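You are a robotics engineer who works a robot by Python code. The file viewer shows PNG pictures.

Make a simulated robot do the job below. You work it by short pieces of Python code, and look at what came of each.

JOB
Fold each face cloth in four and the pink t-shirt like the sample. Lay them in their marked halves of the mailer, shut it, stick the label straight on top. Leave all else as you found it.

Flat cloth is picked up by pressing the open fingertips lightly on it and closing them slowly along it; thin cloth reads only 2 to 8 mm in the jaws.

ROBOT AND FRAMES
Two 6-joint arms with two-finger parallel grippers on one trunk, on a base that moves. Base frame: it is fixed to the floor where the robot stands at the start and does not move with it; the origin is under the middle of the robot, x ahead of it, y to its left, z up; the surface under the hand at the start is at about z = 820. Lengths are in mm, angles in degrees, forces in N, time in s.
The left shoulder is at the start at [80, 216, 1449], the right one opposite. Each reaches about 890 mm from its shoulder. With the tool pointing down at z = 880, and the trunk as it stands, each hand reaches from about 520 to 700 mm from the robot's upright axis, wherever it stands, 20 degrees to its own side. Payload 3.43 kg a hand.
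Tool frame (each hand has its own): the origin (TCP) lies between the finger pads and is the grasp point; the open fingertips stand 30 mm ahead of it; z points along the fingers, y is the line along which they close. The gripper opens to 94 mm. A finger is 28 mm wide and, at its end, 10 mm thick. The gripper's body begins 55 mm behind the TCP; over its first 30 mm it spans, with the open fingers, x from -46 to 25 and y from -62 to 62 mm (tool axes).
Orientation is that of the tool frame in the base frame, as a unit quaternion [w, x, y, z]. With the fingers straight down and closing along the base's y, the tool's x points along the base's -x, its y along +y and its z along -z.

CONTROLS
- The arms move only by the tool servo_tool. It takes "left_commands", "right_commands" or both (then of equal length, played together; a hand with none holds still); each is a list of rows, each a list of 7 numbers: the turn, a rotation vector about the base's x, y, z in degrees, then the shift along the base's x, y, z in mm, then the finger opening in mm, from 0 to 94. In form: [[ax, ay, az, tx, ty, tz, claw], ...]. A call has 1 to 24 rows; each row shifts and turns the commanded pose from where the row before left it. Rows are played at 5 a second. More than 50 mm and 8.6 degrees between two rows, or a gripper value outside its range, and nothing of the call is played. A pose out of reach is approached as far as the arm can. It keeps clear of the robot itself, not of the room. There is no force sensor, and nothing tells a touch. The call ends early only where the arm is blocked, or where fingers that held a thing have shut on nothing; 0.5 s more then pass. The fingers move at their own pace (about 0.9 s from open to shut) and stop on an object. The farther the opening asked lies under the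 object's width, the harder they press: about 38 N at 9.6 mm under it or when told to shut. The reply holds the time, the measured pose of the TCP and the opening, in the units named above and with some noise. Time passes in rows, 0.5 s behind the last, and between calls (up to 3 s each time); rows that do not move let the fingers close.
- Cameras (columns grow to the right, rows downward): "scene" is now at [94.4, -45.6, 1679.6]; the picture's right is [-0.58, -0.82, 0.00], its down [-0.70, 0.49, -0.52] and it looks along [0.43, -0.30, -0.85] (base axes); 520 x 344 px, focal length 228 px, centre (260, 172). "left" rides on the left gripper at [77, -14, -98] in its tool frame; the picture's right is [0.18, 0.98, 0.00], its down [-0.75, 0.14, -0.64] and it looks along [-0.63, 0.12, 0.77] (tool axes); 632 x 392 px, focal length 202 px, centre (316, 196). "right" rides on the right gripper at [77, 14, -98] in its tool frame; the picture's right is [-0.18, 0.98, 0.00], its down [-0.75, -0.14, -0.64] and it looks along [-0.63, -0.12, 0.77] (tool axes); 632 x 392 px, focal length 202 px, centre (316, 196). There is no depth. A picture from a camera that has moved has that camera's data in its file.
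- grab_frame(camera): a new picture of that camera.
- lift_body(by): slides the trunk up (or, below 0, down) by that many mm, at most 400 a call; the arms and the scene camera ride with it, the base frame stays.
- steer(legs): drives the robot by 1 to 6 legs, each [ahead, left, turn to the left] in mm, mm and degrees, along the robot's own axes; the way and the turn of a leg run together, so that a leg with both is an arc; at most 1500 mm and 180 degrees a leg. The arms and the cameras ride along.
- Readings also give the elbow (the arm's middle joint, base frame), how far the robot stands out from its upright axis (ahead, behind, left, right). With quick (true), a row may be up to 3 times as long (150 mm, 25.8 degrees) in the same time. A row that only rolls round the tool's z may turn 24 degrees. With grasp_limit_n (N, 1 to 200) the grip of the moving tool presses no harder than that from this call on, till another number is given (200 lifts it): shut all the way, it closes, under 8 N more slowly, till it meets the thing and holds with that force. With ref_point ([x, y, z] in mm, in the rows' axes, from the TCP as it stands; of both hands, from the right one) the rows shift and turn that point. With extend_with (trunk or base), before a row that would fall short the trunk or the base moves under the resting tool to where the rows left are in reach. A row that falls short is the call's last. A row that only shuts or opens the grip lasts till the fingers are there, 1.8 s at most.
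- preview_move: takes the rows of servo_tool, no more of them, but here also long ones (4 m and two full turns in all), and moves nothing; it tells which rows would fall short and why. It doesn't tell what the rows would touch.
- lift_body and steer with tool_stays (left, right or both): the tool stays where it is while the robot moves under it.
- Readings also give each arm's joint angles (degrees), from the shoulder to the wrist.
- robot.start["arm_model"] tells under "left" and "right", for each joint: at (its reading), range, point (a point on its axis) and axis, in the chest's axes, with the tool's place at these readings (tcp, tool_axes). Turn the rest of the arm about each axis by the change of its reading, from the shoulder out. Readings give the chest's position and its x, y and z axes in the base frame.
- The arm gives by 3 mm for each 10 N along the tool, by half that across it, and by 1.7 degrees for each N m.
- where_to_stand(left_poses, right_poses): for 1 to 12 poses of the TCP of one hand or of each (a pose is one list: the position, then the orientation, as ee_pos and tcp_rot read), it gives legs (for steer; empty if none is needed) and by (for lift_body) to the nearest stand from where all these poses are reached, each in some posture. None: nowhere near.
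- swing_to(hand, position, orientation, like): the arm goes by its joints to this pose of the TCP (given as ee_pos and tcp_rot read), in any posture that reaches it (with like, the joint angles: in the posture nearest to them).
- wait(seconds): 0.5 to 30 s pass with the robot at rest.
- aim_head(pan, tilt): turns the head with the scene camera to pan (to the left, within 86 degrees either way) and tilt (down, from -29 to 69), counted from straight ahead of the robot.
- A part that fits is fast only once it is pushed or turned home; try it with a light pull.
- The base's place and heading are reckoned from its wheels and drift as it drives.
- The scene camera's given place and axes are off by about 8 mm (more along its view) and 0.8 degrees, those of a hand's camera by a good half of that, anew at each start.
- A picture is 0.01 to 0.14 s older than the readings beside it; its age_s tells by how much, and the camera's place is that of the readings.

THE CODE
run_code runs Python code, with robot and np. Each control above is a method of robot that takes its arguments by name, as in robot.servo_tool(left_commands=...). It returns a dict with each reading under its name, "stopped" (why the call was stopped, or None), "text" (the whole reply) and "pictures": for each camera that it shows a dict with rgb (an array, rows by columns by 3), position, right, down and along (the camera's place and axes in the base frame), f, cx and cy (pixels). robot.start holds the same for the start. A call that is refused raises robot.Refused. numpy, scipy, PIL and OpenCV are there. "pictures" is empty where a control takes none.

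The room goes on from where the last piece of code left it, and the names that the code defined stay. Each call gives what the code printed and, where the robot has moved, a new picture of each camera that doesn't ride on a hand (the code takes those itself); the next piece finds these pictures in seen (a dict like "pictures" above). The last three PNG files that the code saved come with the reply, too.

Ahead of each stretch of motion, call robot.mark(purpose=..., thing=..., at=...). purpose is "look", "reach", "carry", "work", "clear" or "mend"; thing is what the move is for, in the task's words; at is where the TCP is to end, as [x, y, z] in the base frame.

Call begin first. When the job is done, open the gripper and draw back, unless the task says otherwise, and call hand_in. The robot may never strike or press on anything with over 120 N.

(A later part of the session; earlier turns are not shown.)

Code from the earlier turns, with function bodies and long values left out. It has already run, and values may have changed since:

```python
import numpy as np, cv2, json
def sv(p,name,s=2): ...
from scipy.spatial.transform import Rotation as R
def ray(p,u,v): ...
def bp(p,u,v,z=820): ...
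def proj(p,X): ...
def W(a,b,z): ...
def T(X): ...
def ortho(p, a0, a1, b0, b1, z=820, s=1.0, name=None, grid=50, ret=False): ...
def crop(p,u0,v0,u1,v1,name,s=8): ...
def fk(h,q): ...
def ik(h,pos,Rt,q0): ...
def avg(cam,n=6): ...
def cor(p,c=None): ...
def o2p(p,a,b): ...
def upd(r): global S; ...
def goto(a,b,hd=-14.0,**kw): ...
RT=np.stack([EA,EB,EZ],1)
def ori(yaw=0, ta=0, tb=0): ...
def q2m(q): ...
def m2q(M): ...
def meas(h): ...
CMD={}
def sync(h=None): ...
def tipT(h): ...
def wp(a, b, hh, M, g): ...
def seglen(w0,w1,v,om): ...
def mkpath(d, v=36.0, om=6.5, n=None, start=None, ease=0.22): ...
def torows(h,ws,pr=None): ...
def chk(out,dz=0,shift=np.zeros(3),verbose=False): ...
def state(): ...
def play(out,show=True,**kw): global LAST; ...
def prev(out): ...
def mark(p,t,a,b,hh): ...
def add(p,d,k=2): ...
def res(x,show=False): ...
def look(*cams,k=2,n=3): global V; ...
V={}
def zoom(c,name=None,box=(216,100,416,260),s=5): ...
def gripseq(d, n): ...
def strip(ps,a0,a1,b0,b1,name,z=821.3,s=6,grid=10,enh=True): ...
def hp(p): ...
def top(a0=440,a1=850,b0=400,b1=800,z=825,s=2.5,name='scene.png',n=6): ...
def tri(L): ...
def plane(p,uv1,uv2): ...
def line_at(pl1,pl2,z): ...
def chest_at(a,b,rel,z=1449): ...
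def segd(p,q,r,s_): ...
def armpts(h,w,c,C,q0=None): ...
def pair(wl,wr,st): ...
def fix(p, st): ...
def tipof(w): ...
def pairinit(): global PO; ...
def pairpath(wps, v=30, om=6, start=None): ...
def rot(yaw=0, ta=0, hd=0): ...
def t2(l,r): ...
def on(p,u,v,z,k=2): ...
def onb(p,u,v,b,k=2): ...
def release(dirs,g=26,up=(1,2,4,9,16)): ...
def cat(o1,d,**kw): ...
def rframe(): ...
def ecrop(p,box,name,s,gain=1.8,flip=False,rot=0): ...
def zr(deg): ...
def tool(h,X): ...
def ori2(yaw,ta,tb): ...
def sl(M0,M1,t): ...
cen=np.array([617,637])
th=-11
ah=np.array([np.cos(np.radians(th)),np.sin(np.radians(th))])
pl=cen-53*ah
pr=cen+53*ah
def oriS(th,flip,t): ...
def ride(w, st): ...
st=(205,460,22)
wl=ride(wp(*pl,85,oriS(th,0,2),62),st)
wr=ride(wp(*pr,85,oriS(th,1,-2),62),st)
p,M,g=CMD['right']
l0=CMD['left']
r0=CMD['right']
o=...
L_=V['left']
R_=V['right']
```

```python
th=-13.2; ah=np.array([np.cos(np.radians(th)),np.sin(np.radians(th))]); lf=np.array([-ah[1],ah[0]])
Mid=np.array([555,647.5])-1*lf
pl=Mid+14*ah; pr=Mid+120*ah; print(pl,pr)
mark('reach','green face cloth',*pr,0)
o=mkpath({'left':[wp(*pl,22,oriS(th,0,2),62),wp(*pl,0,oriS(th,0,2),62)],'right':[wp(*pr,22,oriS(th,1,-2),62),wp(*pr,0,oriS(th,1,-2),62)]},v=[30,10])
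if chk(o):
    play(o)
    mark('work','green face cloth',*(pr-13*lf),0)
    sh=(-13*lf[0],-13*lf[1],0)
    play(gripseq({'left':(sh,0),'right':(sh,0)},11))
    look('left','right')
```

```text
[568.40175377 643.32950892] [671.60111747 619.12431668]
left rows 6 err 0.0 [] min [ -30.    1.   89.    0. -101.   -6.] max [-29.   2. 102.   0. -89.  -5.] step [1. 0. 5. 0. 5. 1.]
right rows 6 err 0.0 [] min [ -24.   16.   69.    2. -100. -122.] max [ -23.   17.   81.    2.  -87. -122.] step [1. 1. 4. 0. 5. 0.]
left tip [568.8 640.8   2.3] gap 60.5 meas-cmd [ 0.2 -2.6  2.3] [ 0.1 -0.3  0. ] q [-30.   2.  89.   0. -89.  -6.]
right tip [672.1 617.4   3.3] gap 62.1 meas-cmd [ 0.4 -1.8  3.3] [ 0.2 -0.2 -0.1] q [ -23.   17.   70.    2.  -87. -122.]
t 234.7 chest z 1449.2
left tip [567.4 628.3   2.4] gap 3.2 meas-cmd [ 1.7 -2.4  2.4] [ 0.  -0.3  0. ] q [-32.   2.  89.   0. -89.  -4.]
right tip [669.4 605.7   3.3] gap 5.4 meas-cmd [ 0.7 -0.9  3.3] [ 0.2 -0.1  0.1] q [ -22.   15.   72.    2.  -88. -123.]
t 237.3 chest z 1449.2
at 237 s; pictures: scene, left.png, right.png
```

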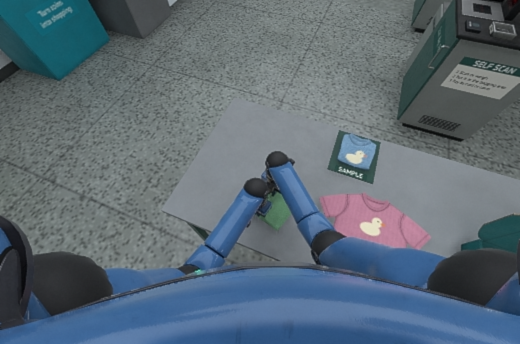

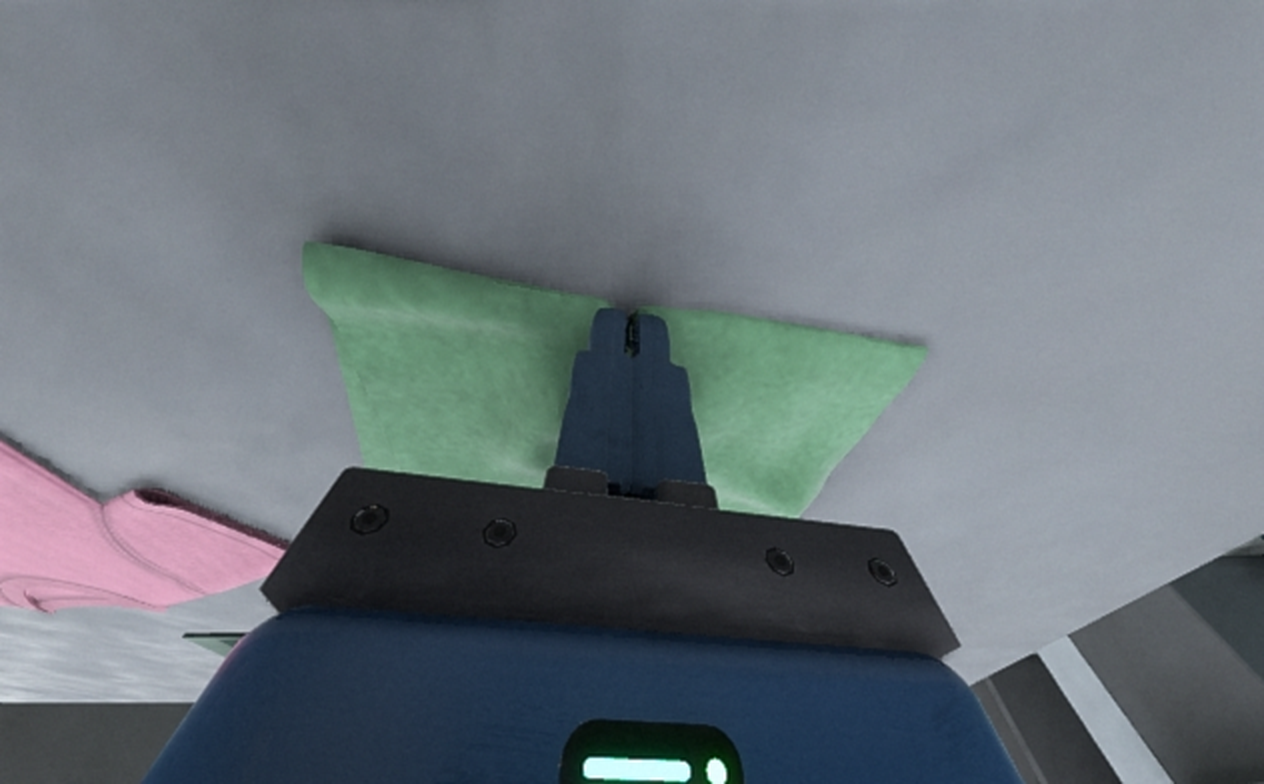

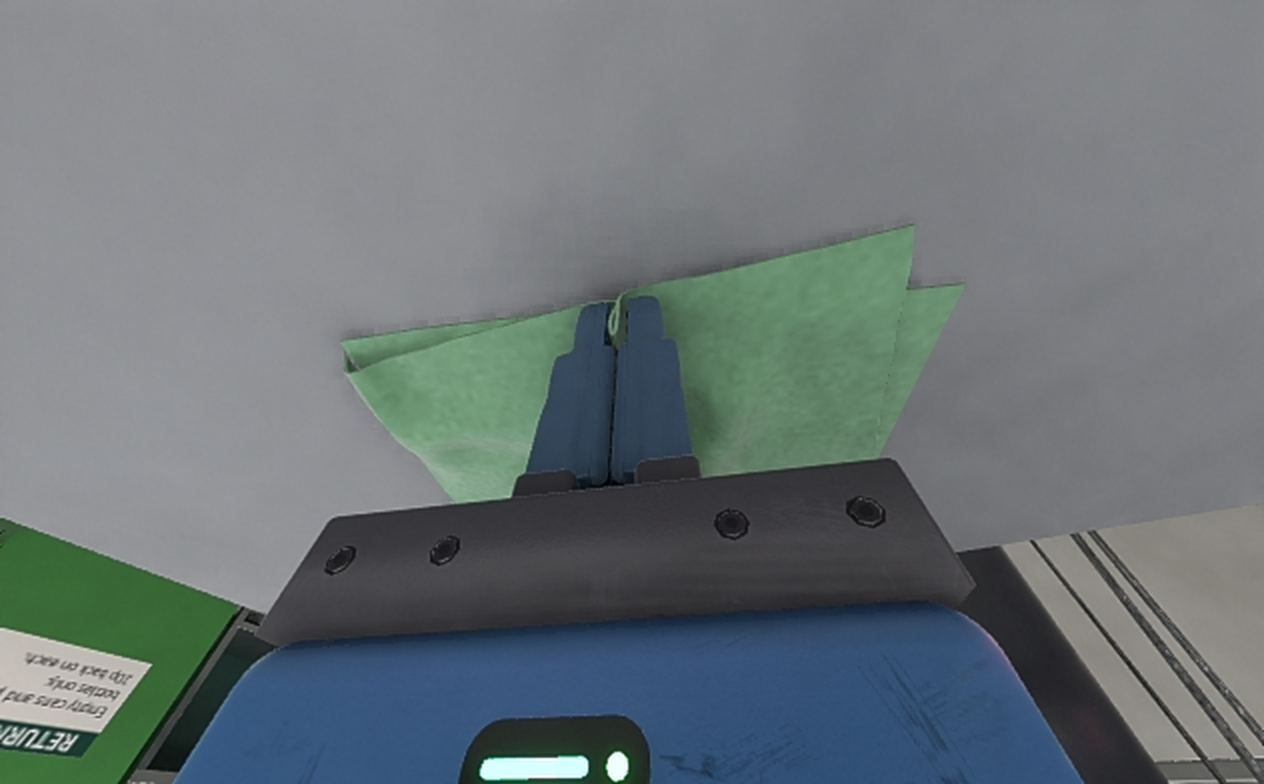

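```python
pairinit(); a0,b0,rh=rframe(); c=T(PO['c']); print(c,rh)
ca,cb=a0+440*np.cos(np.radians(rh)),b0+440*np.sin(np.radians(rh))
mark('carry','green face cloth',ca,cb,245)
o=pairpath([(c[0],c[1],25,rot(0,0,rh)),(c[0],c[1]+2,125,rot(-8,4,rh)),(ca,cb,245,rot(rh-90+13.2,26,rh))],v=[12,25,25],om=6)
if chk(o):
    play(o); look('scene','left','right')
```

```text
[617.03287431 618.57038706 820.        ] 21.9
left rows 17 err 0.0 [] min [ -32.    1.   90.  -12. -112.  -66.] max [-31.   2. 131.   0. -89.  -4.] step [0. 0. 5. 2. 4. 6.]
right rows 17 err 0.0 [] min [ -31.    1.   72.  -12. -111. -122.] max [-23.  15. 132.   2. -89. -66.] step [2. 1. 6. 2. 4. 5.]
left tip [595.9 673.2 244.8] gap 3.0 meas-cmd [ 1.3 -3.  -0.2] [ 0.2 -0.2  0.1] q [ -32.    1.  132.  -12. -108.  -65.]
right tip [634.3 576.1 244.8] gap 3.5 meas-cmd [ 0.3 -1.8 -0.1] [0.2 0.1 0.2] q [ -30.    1.  132.  -12. -109.  -66.]
t 241.9 chest z 1449.1
at 242 s; pictures: scene, scene.png, left.png, right.png
```

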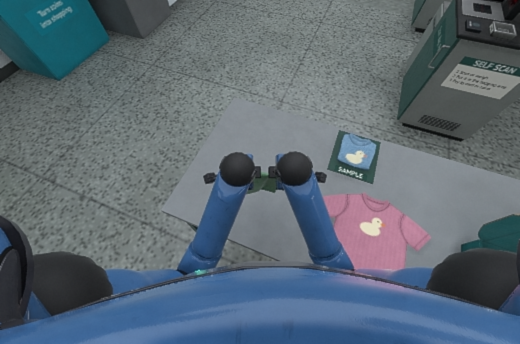

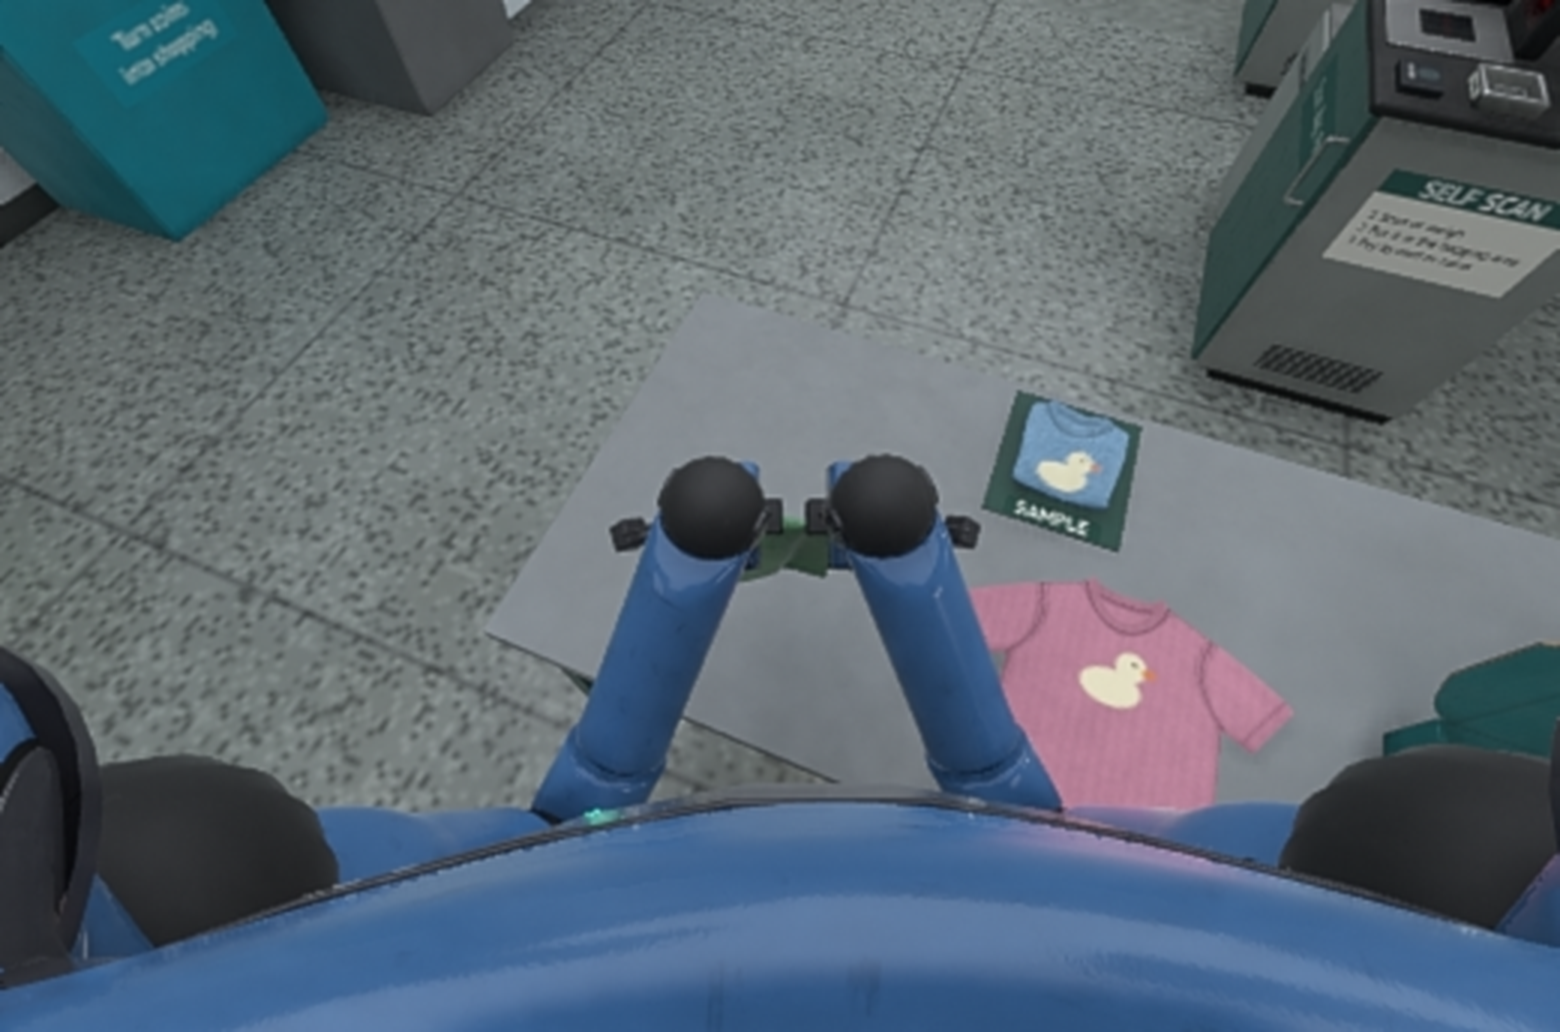

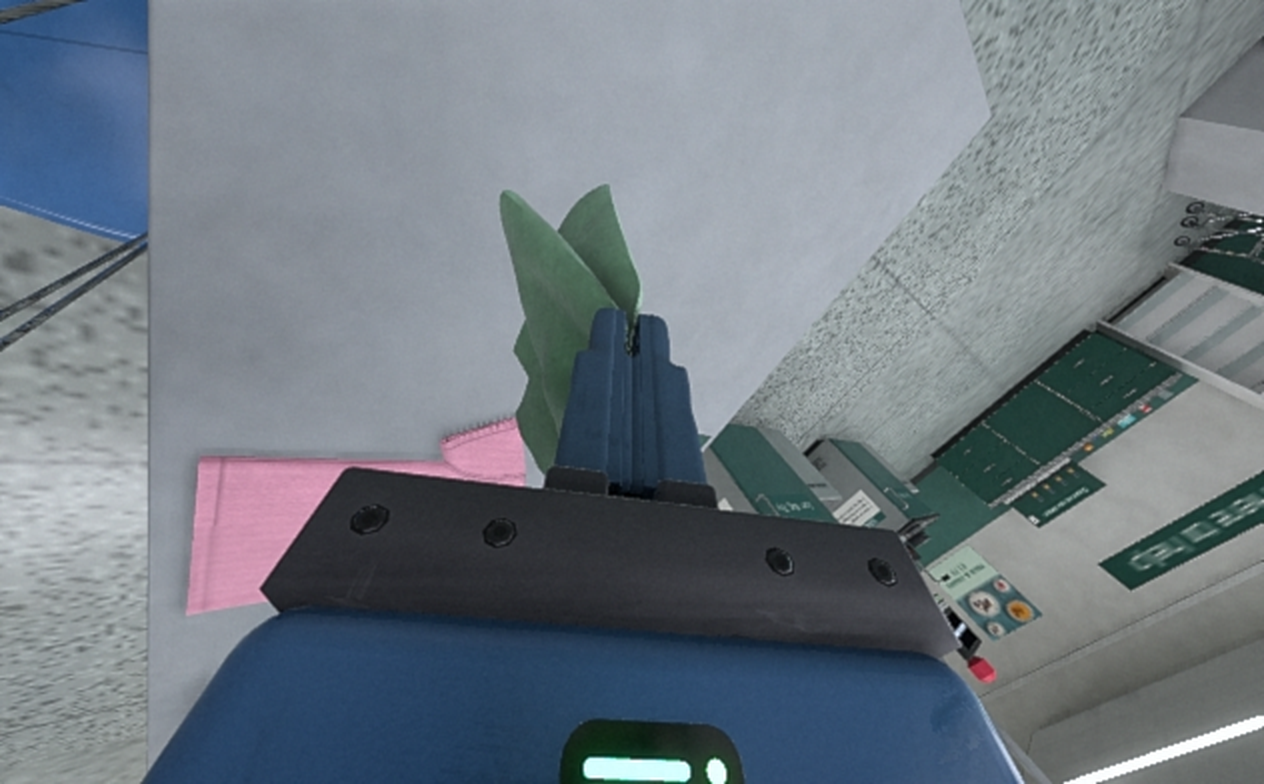

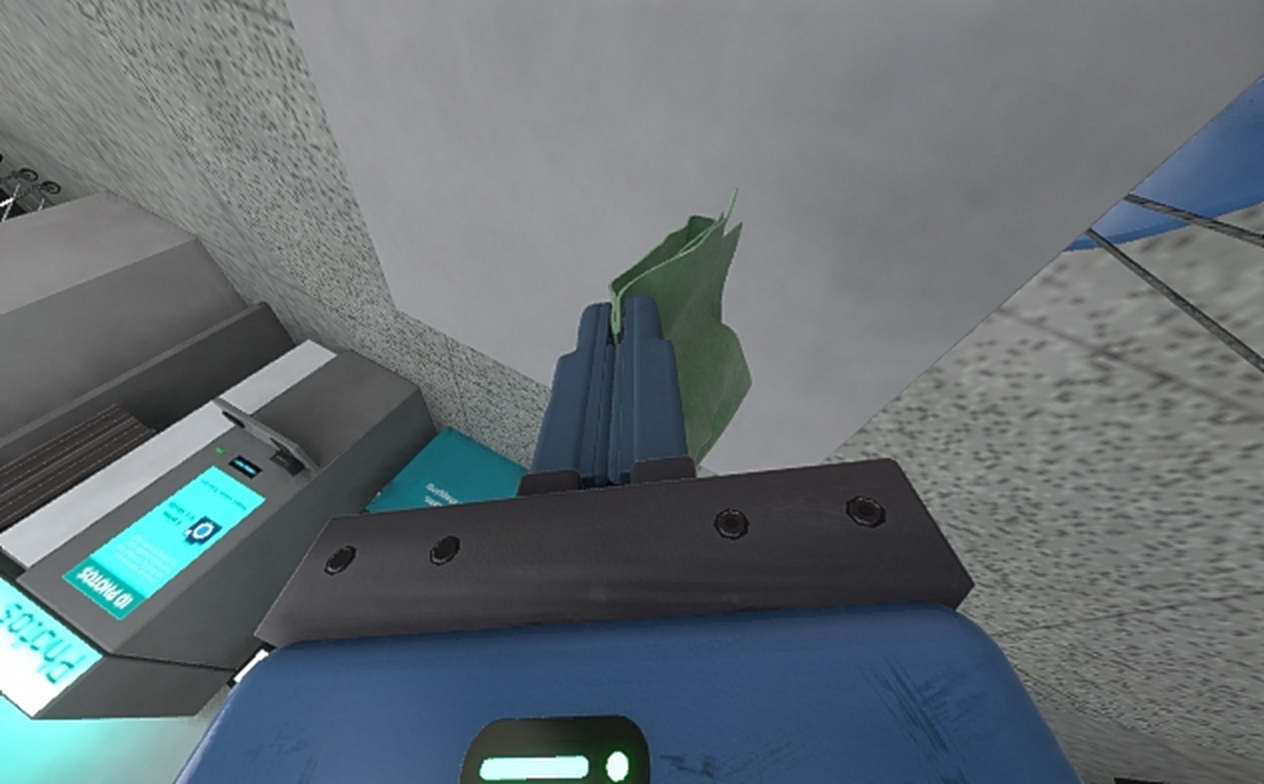

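```python
mark('carry','green face cloth',630,-224,245)
goto(190,-224,-14.2); sync(); state()
look('scene','left','right')
```

```text
robot [ 184.8 -225.2    0. ] -14.0
left tip [ 628.8 -174.3  245. ] gap 3.0 meas-cmd [0. 0. 0.] [0. 0. 0.] q [ -32.    1.  132.  -12. -108.  -65.]
right tip [ 628.3 -278.9  244.9] gap 3.5 meas-cmd [0. 0. 0.] [0. 0. 0.] q [ -30.    1.  132.  -12. -109.  -66.]
t 247.1 chest z 1449.1
at 247 s; pictures: scene, scene.png, left.png, right.png
```

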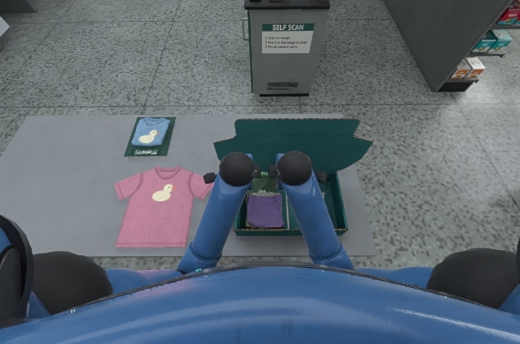

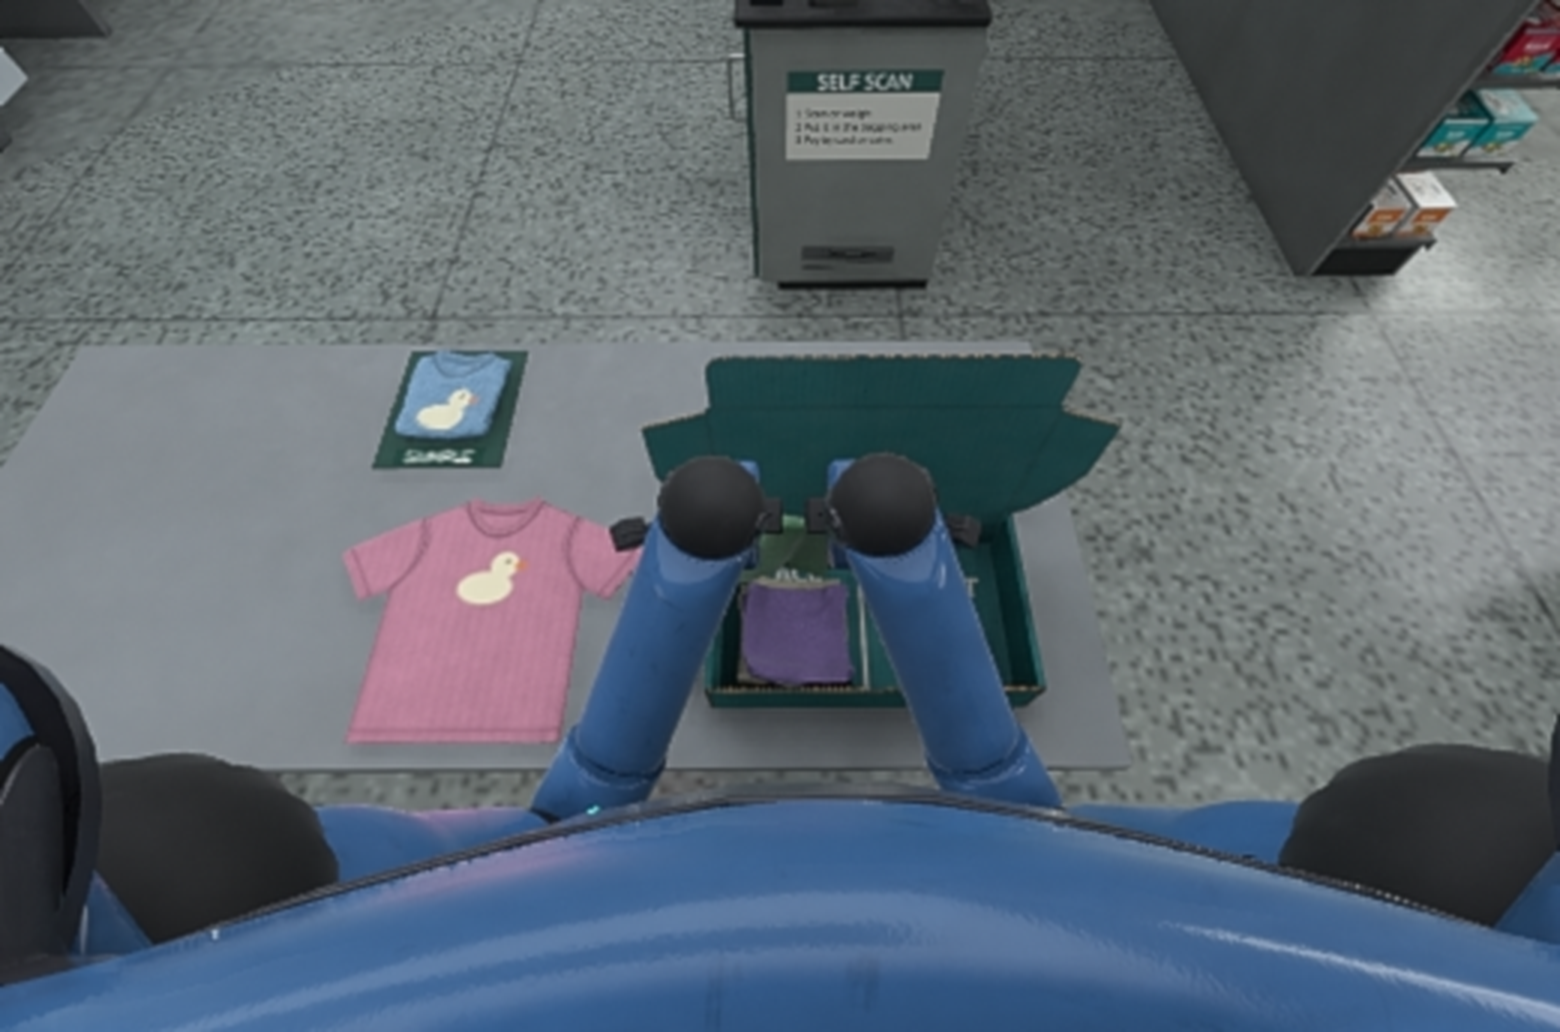

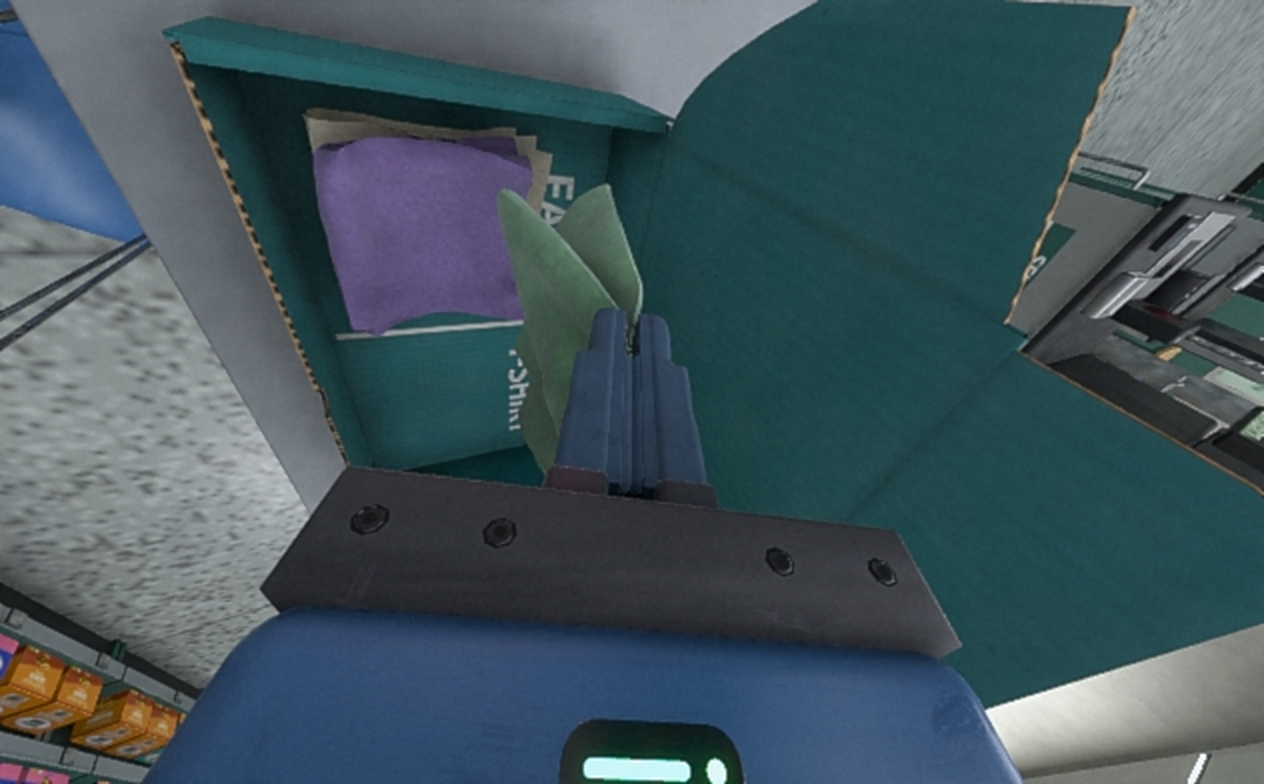

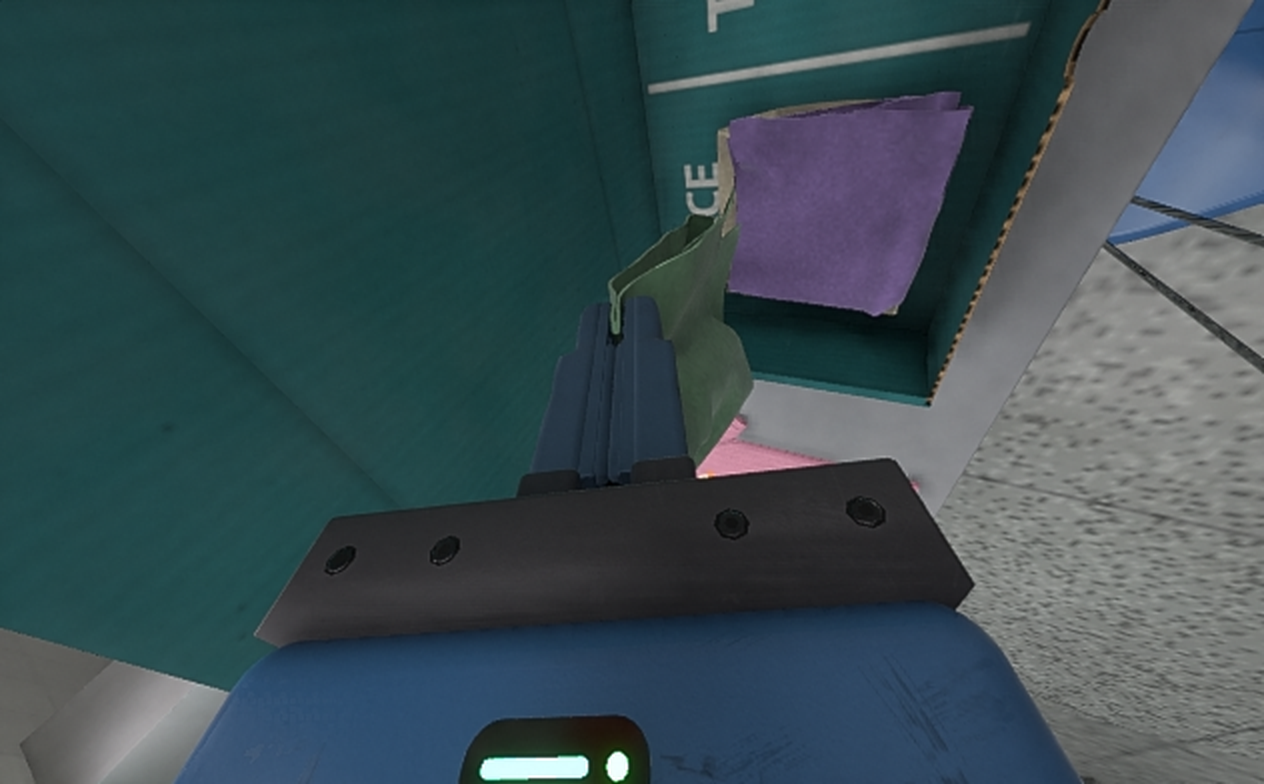

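```python
L_=V['left'];R_=V['right']
print('line near',t2((337,337),(1028,30)),on(R_,1028,30,823),'line far',on(R_,649,89,823))
print('FL top',t2((166,35),(930,404)))
print('purple front right',t2((380,332),(972,108)),'front left',t2((316,152),(880,314)))
print('hinge left',on(L_,670,124,903),'back floor',on(R_,646,120,823), on(L_,612,130,823))
print('purple back right',on(R_,731,120,850),'cream back',on(R_,719,130,830),on(L_,552,155,828),on(L_,307,109,835))
print('green corners',t2((503,191),(750,385)))
```

```text
line near (array([ 500. , -321.8,  826.4]), [[0.1, -0.0], [0.2, -0.0]]) [ 499.6 -321.4  823. ] line far [ 719.4 -323.6  823. ]
FL top (array([ 493.6, -125.2,  905.4]), [[1.0, 0.1], [0.4, 0.1]])
purple front right (array([ 526.6, -296.8,  863.5]), [[-5.8, 1.0], [-9.3, 1.2]]) front left (array([ 531.3, -172. ,  868.3]), [[5.2, 0.5], [3.6, 0.6]])
hinge left [ 727.6 -128.7  903. ] back floor [ 725.4 -304.2  823. ] [ 724.4 -149.5  823. ]
purple back right [ 649.6 -302.2  850. ] cream back [ 664.4 -293.2  830. ] [ 674.3 -170.7  828. ] [ 524.2 -158.1  835. ]
green corners (array([ 609.6, -160.3,  953.5]), [[0.1, 0.0], [0.1, 0.0]])
at 247 s; pictures: none, as the robot has not moved
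```

```python
pairinit(); mark('carry','green face cloth',559,-227,50)
P=[(672,190,-1),(688,143,-2),(655,132,-3),(620,110,-6),(587,80,-9),(559,51,-12)]
o=pairpath([(a,-227,h,rot(0,t,0)) for a,h,t in P],v=[22,14,16,16,14,12],om=5)
if chk(o):
    play(o); look('scene','left','right')
```

```text
left rows 21 err 0.0 [] min [ -34.  -12.  110.  -12. -107.  -66.] max [-26.   3. 130.  -6. -86. -56.] step [1. 2. 4. 1. 3. 1.]
right rows 21 err 0.0 [] min [ -33.  -12.  110.  -11. -107.  -67.] max [-25.   3. 130.  -6. -86. -58.] step [1. 2. 4. 1. 3. 1.]
left tip [ 558.6 -176.3   50.8] gap 3.0 meas-cmd [-0.8 -1.7 -0.2] [ 0.1 -0.2 -0.1] q [-34. -12. 110.  -6. -86. -56.]
right tip [ 557.9 -280.3   50.8] gap 3.5 meas-cmd [-0.8 -1.  -0.2] [-0.1  0.   0.1] q [-33. -12. 111.  -6. -86. -58.]
t 251.9 chest z 1449.1
at 252 s; pictures: scene, scene.png, left.png, right.png
```

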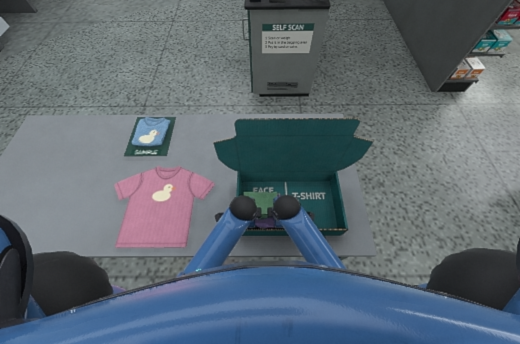

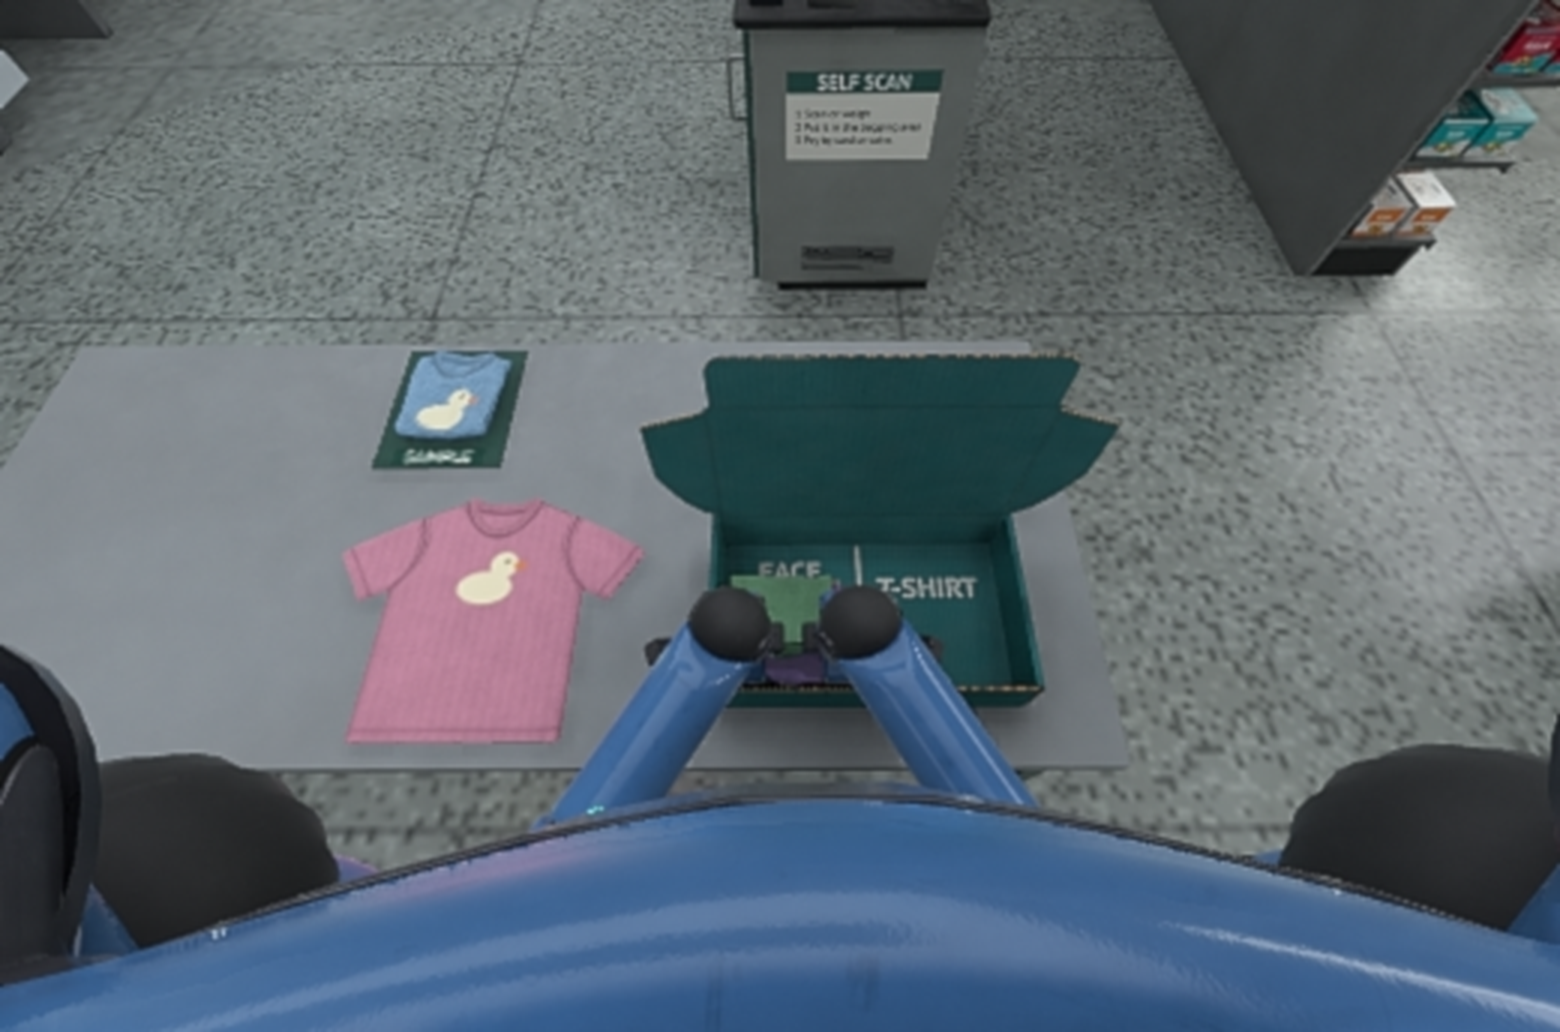

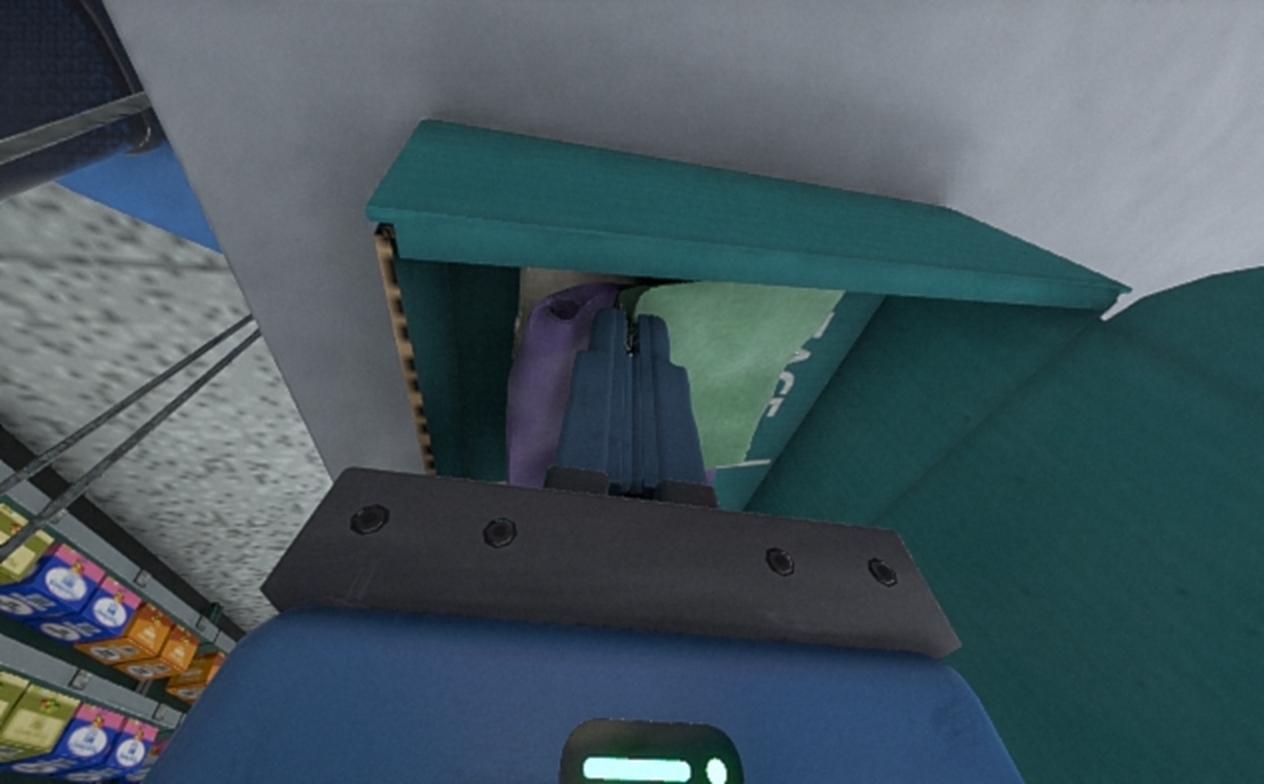

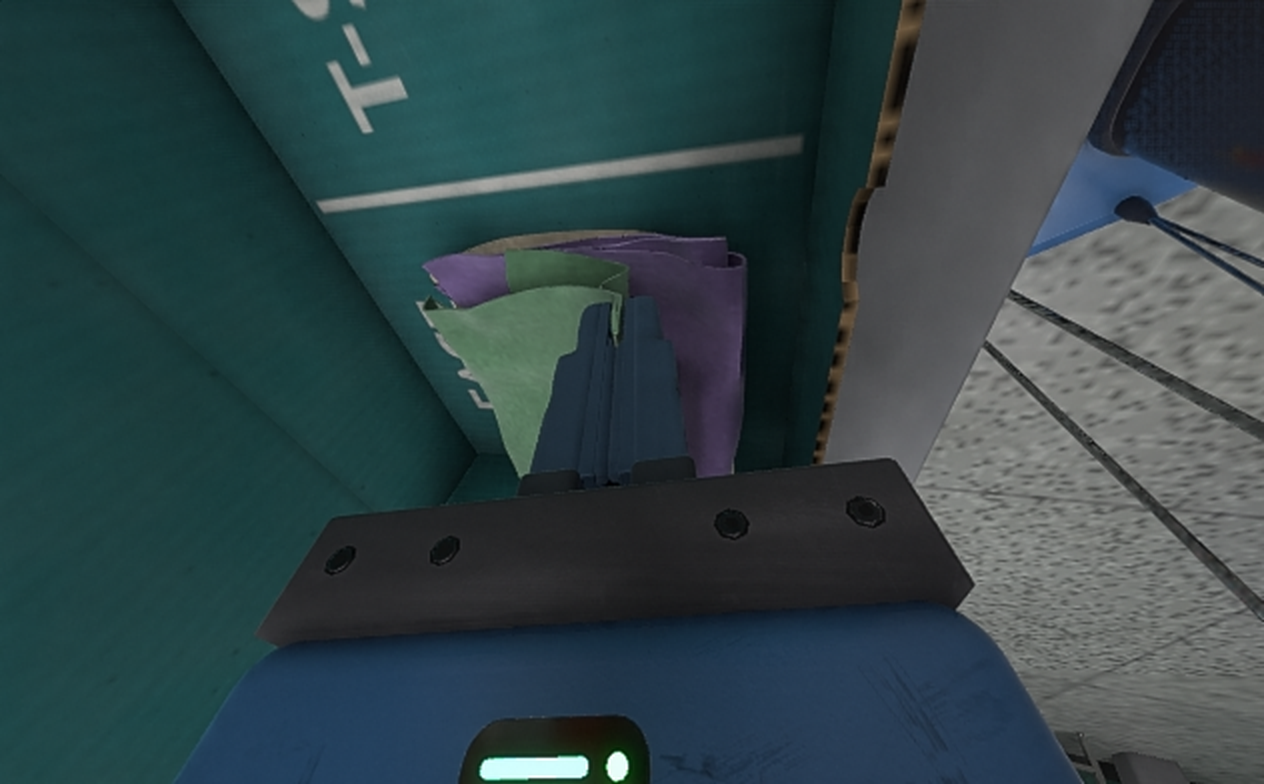

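```python
zoom('right',box=(190,95,390,215),s=7)
zoom('left',box=(240,120,440,250),s=6)
zoom('scene',box=(220,170,320,240),s=12)
p=V['right']
print(on(p,507,252,858),on(p,507,290,858),on(p,420,302,853),on(p,425,263,850),on(p,628,265,865))
```

```text
[ 602.2 -307.3  858. ] [ 608.9 -292.   858. ] [ 660.5 -285.4  853. ] [ 649.1 -302.2  850. ] [ 554.2 -302.6  865. ]
at 252 s; pictures: right.png, left.png, scene.png
```

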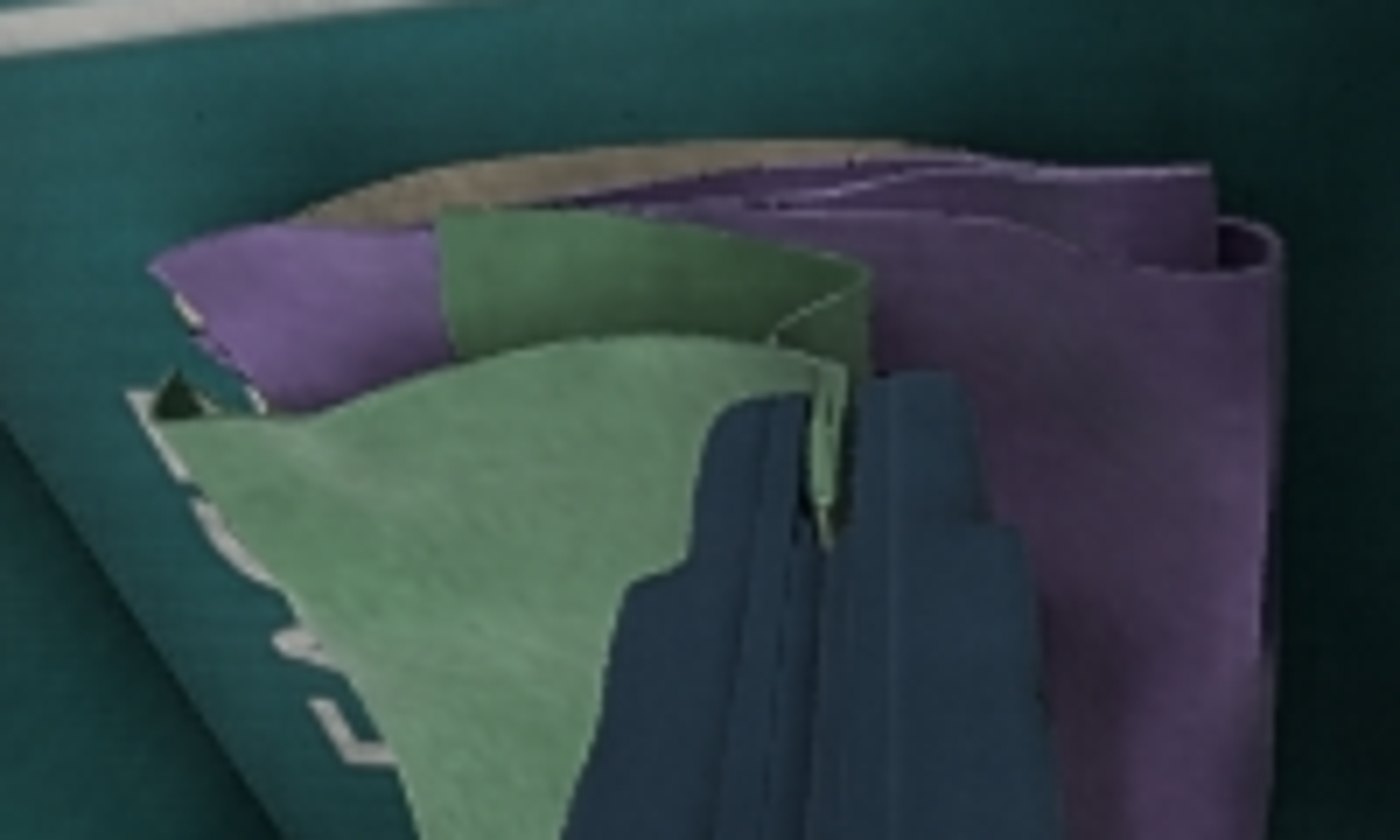

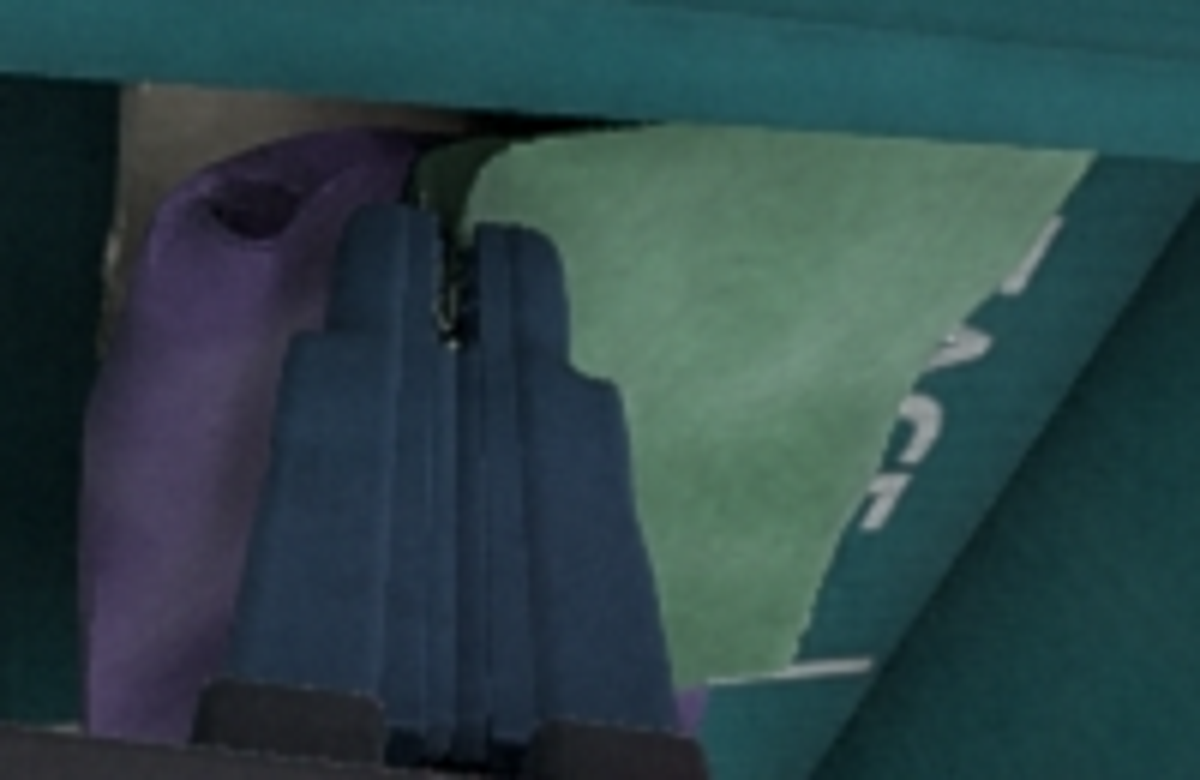

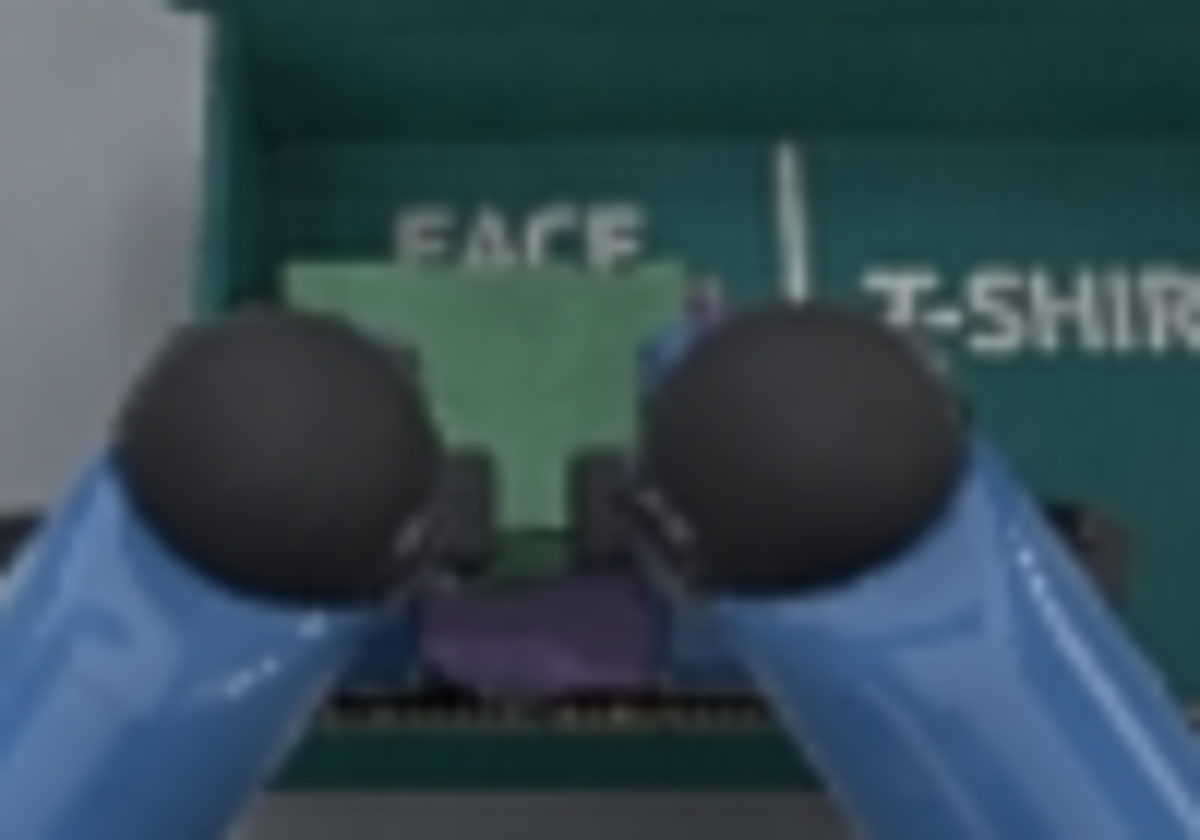

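```python
mark('mend','green face cloth',692,-229,185)
P=[(580,100,-8),(625,170,-3),(665,190,0),(692,183,0)]
o=pairpath([(a,-229,h,rot(0,t,0)) for a,h,t in P],v=[18,22,18,12],om=5)
if chk(o):
    play(o); look('scene','left','right')
```

```text
left rows 14 err 0.0 [] min [-34. -12. 111. -10. -98. -67.] max [-26.   4. 122.  -6. -86. -57.] step [1. 2. 2. 1. 2. 1.]
right rows 14 err 0.0 [] min [-33. -12. 112. -10. -98. -68.] max [-25.   4. 123.  -6. -87. -58.] step [1. 2. 2. 1. 2. 1.]
left tip [ 691.2 -178.1  183.4] gap 3.0 meas-cmd [-1.1 -1.5  0.4] [ 0.3 -0.1  0.1] q [-27.   4. 115. -10. -95. -67.]
right tip [ 691.2 -282.9  182.3] gap 3.5 meas-cmd [-0.7 -1.6 -0.7] [-0.1 -0.3  0.2] q [-25.   4. 116.  -9. -94. -68.]
t 255.2 chest z 1449.1
at 256 s; pictures: scene, scene.png, left.png, right.png
```

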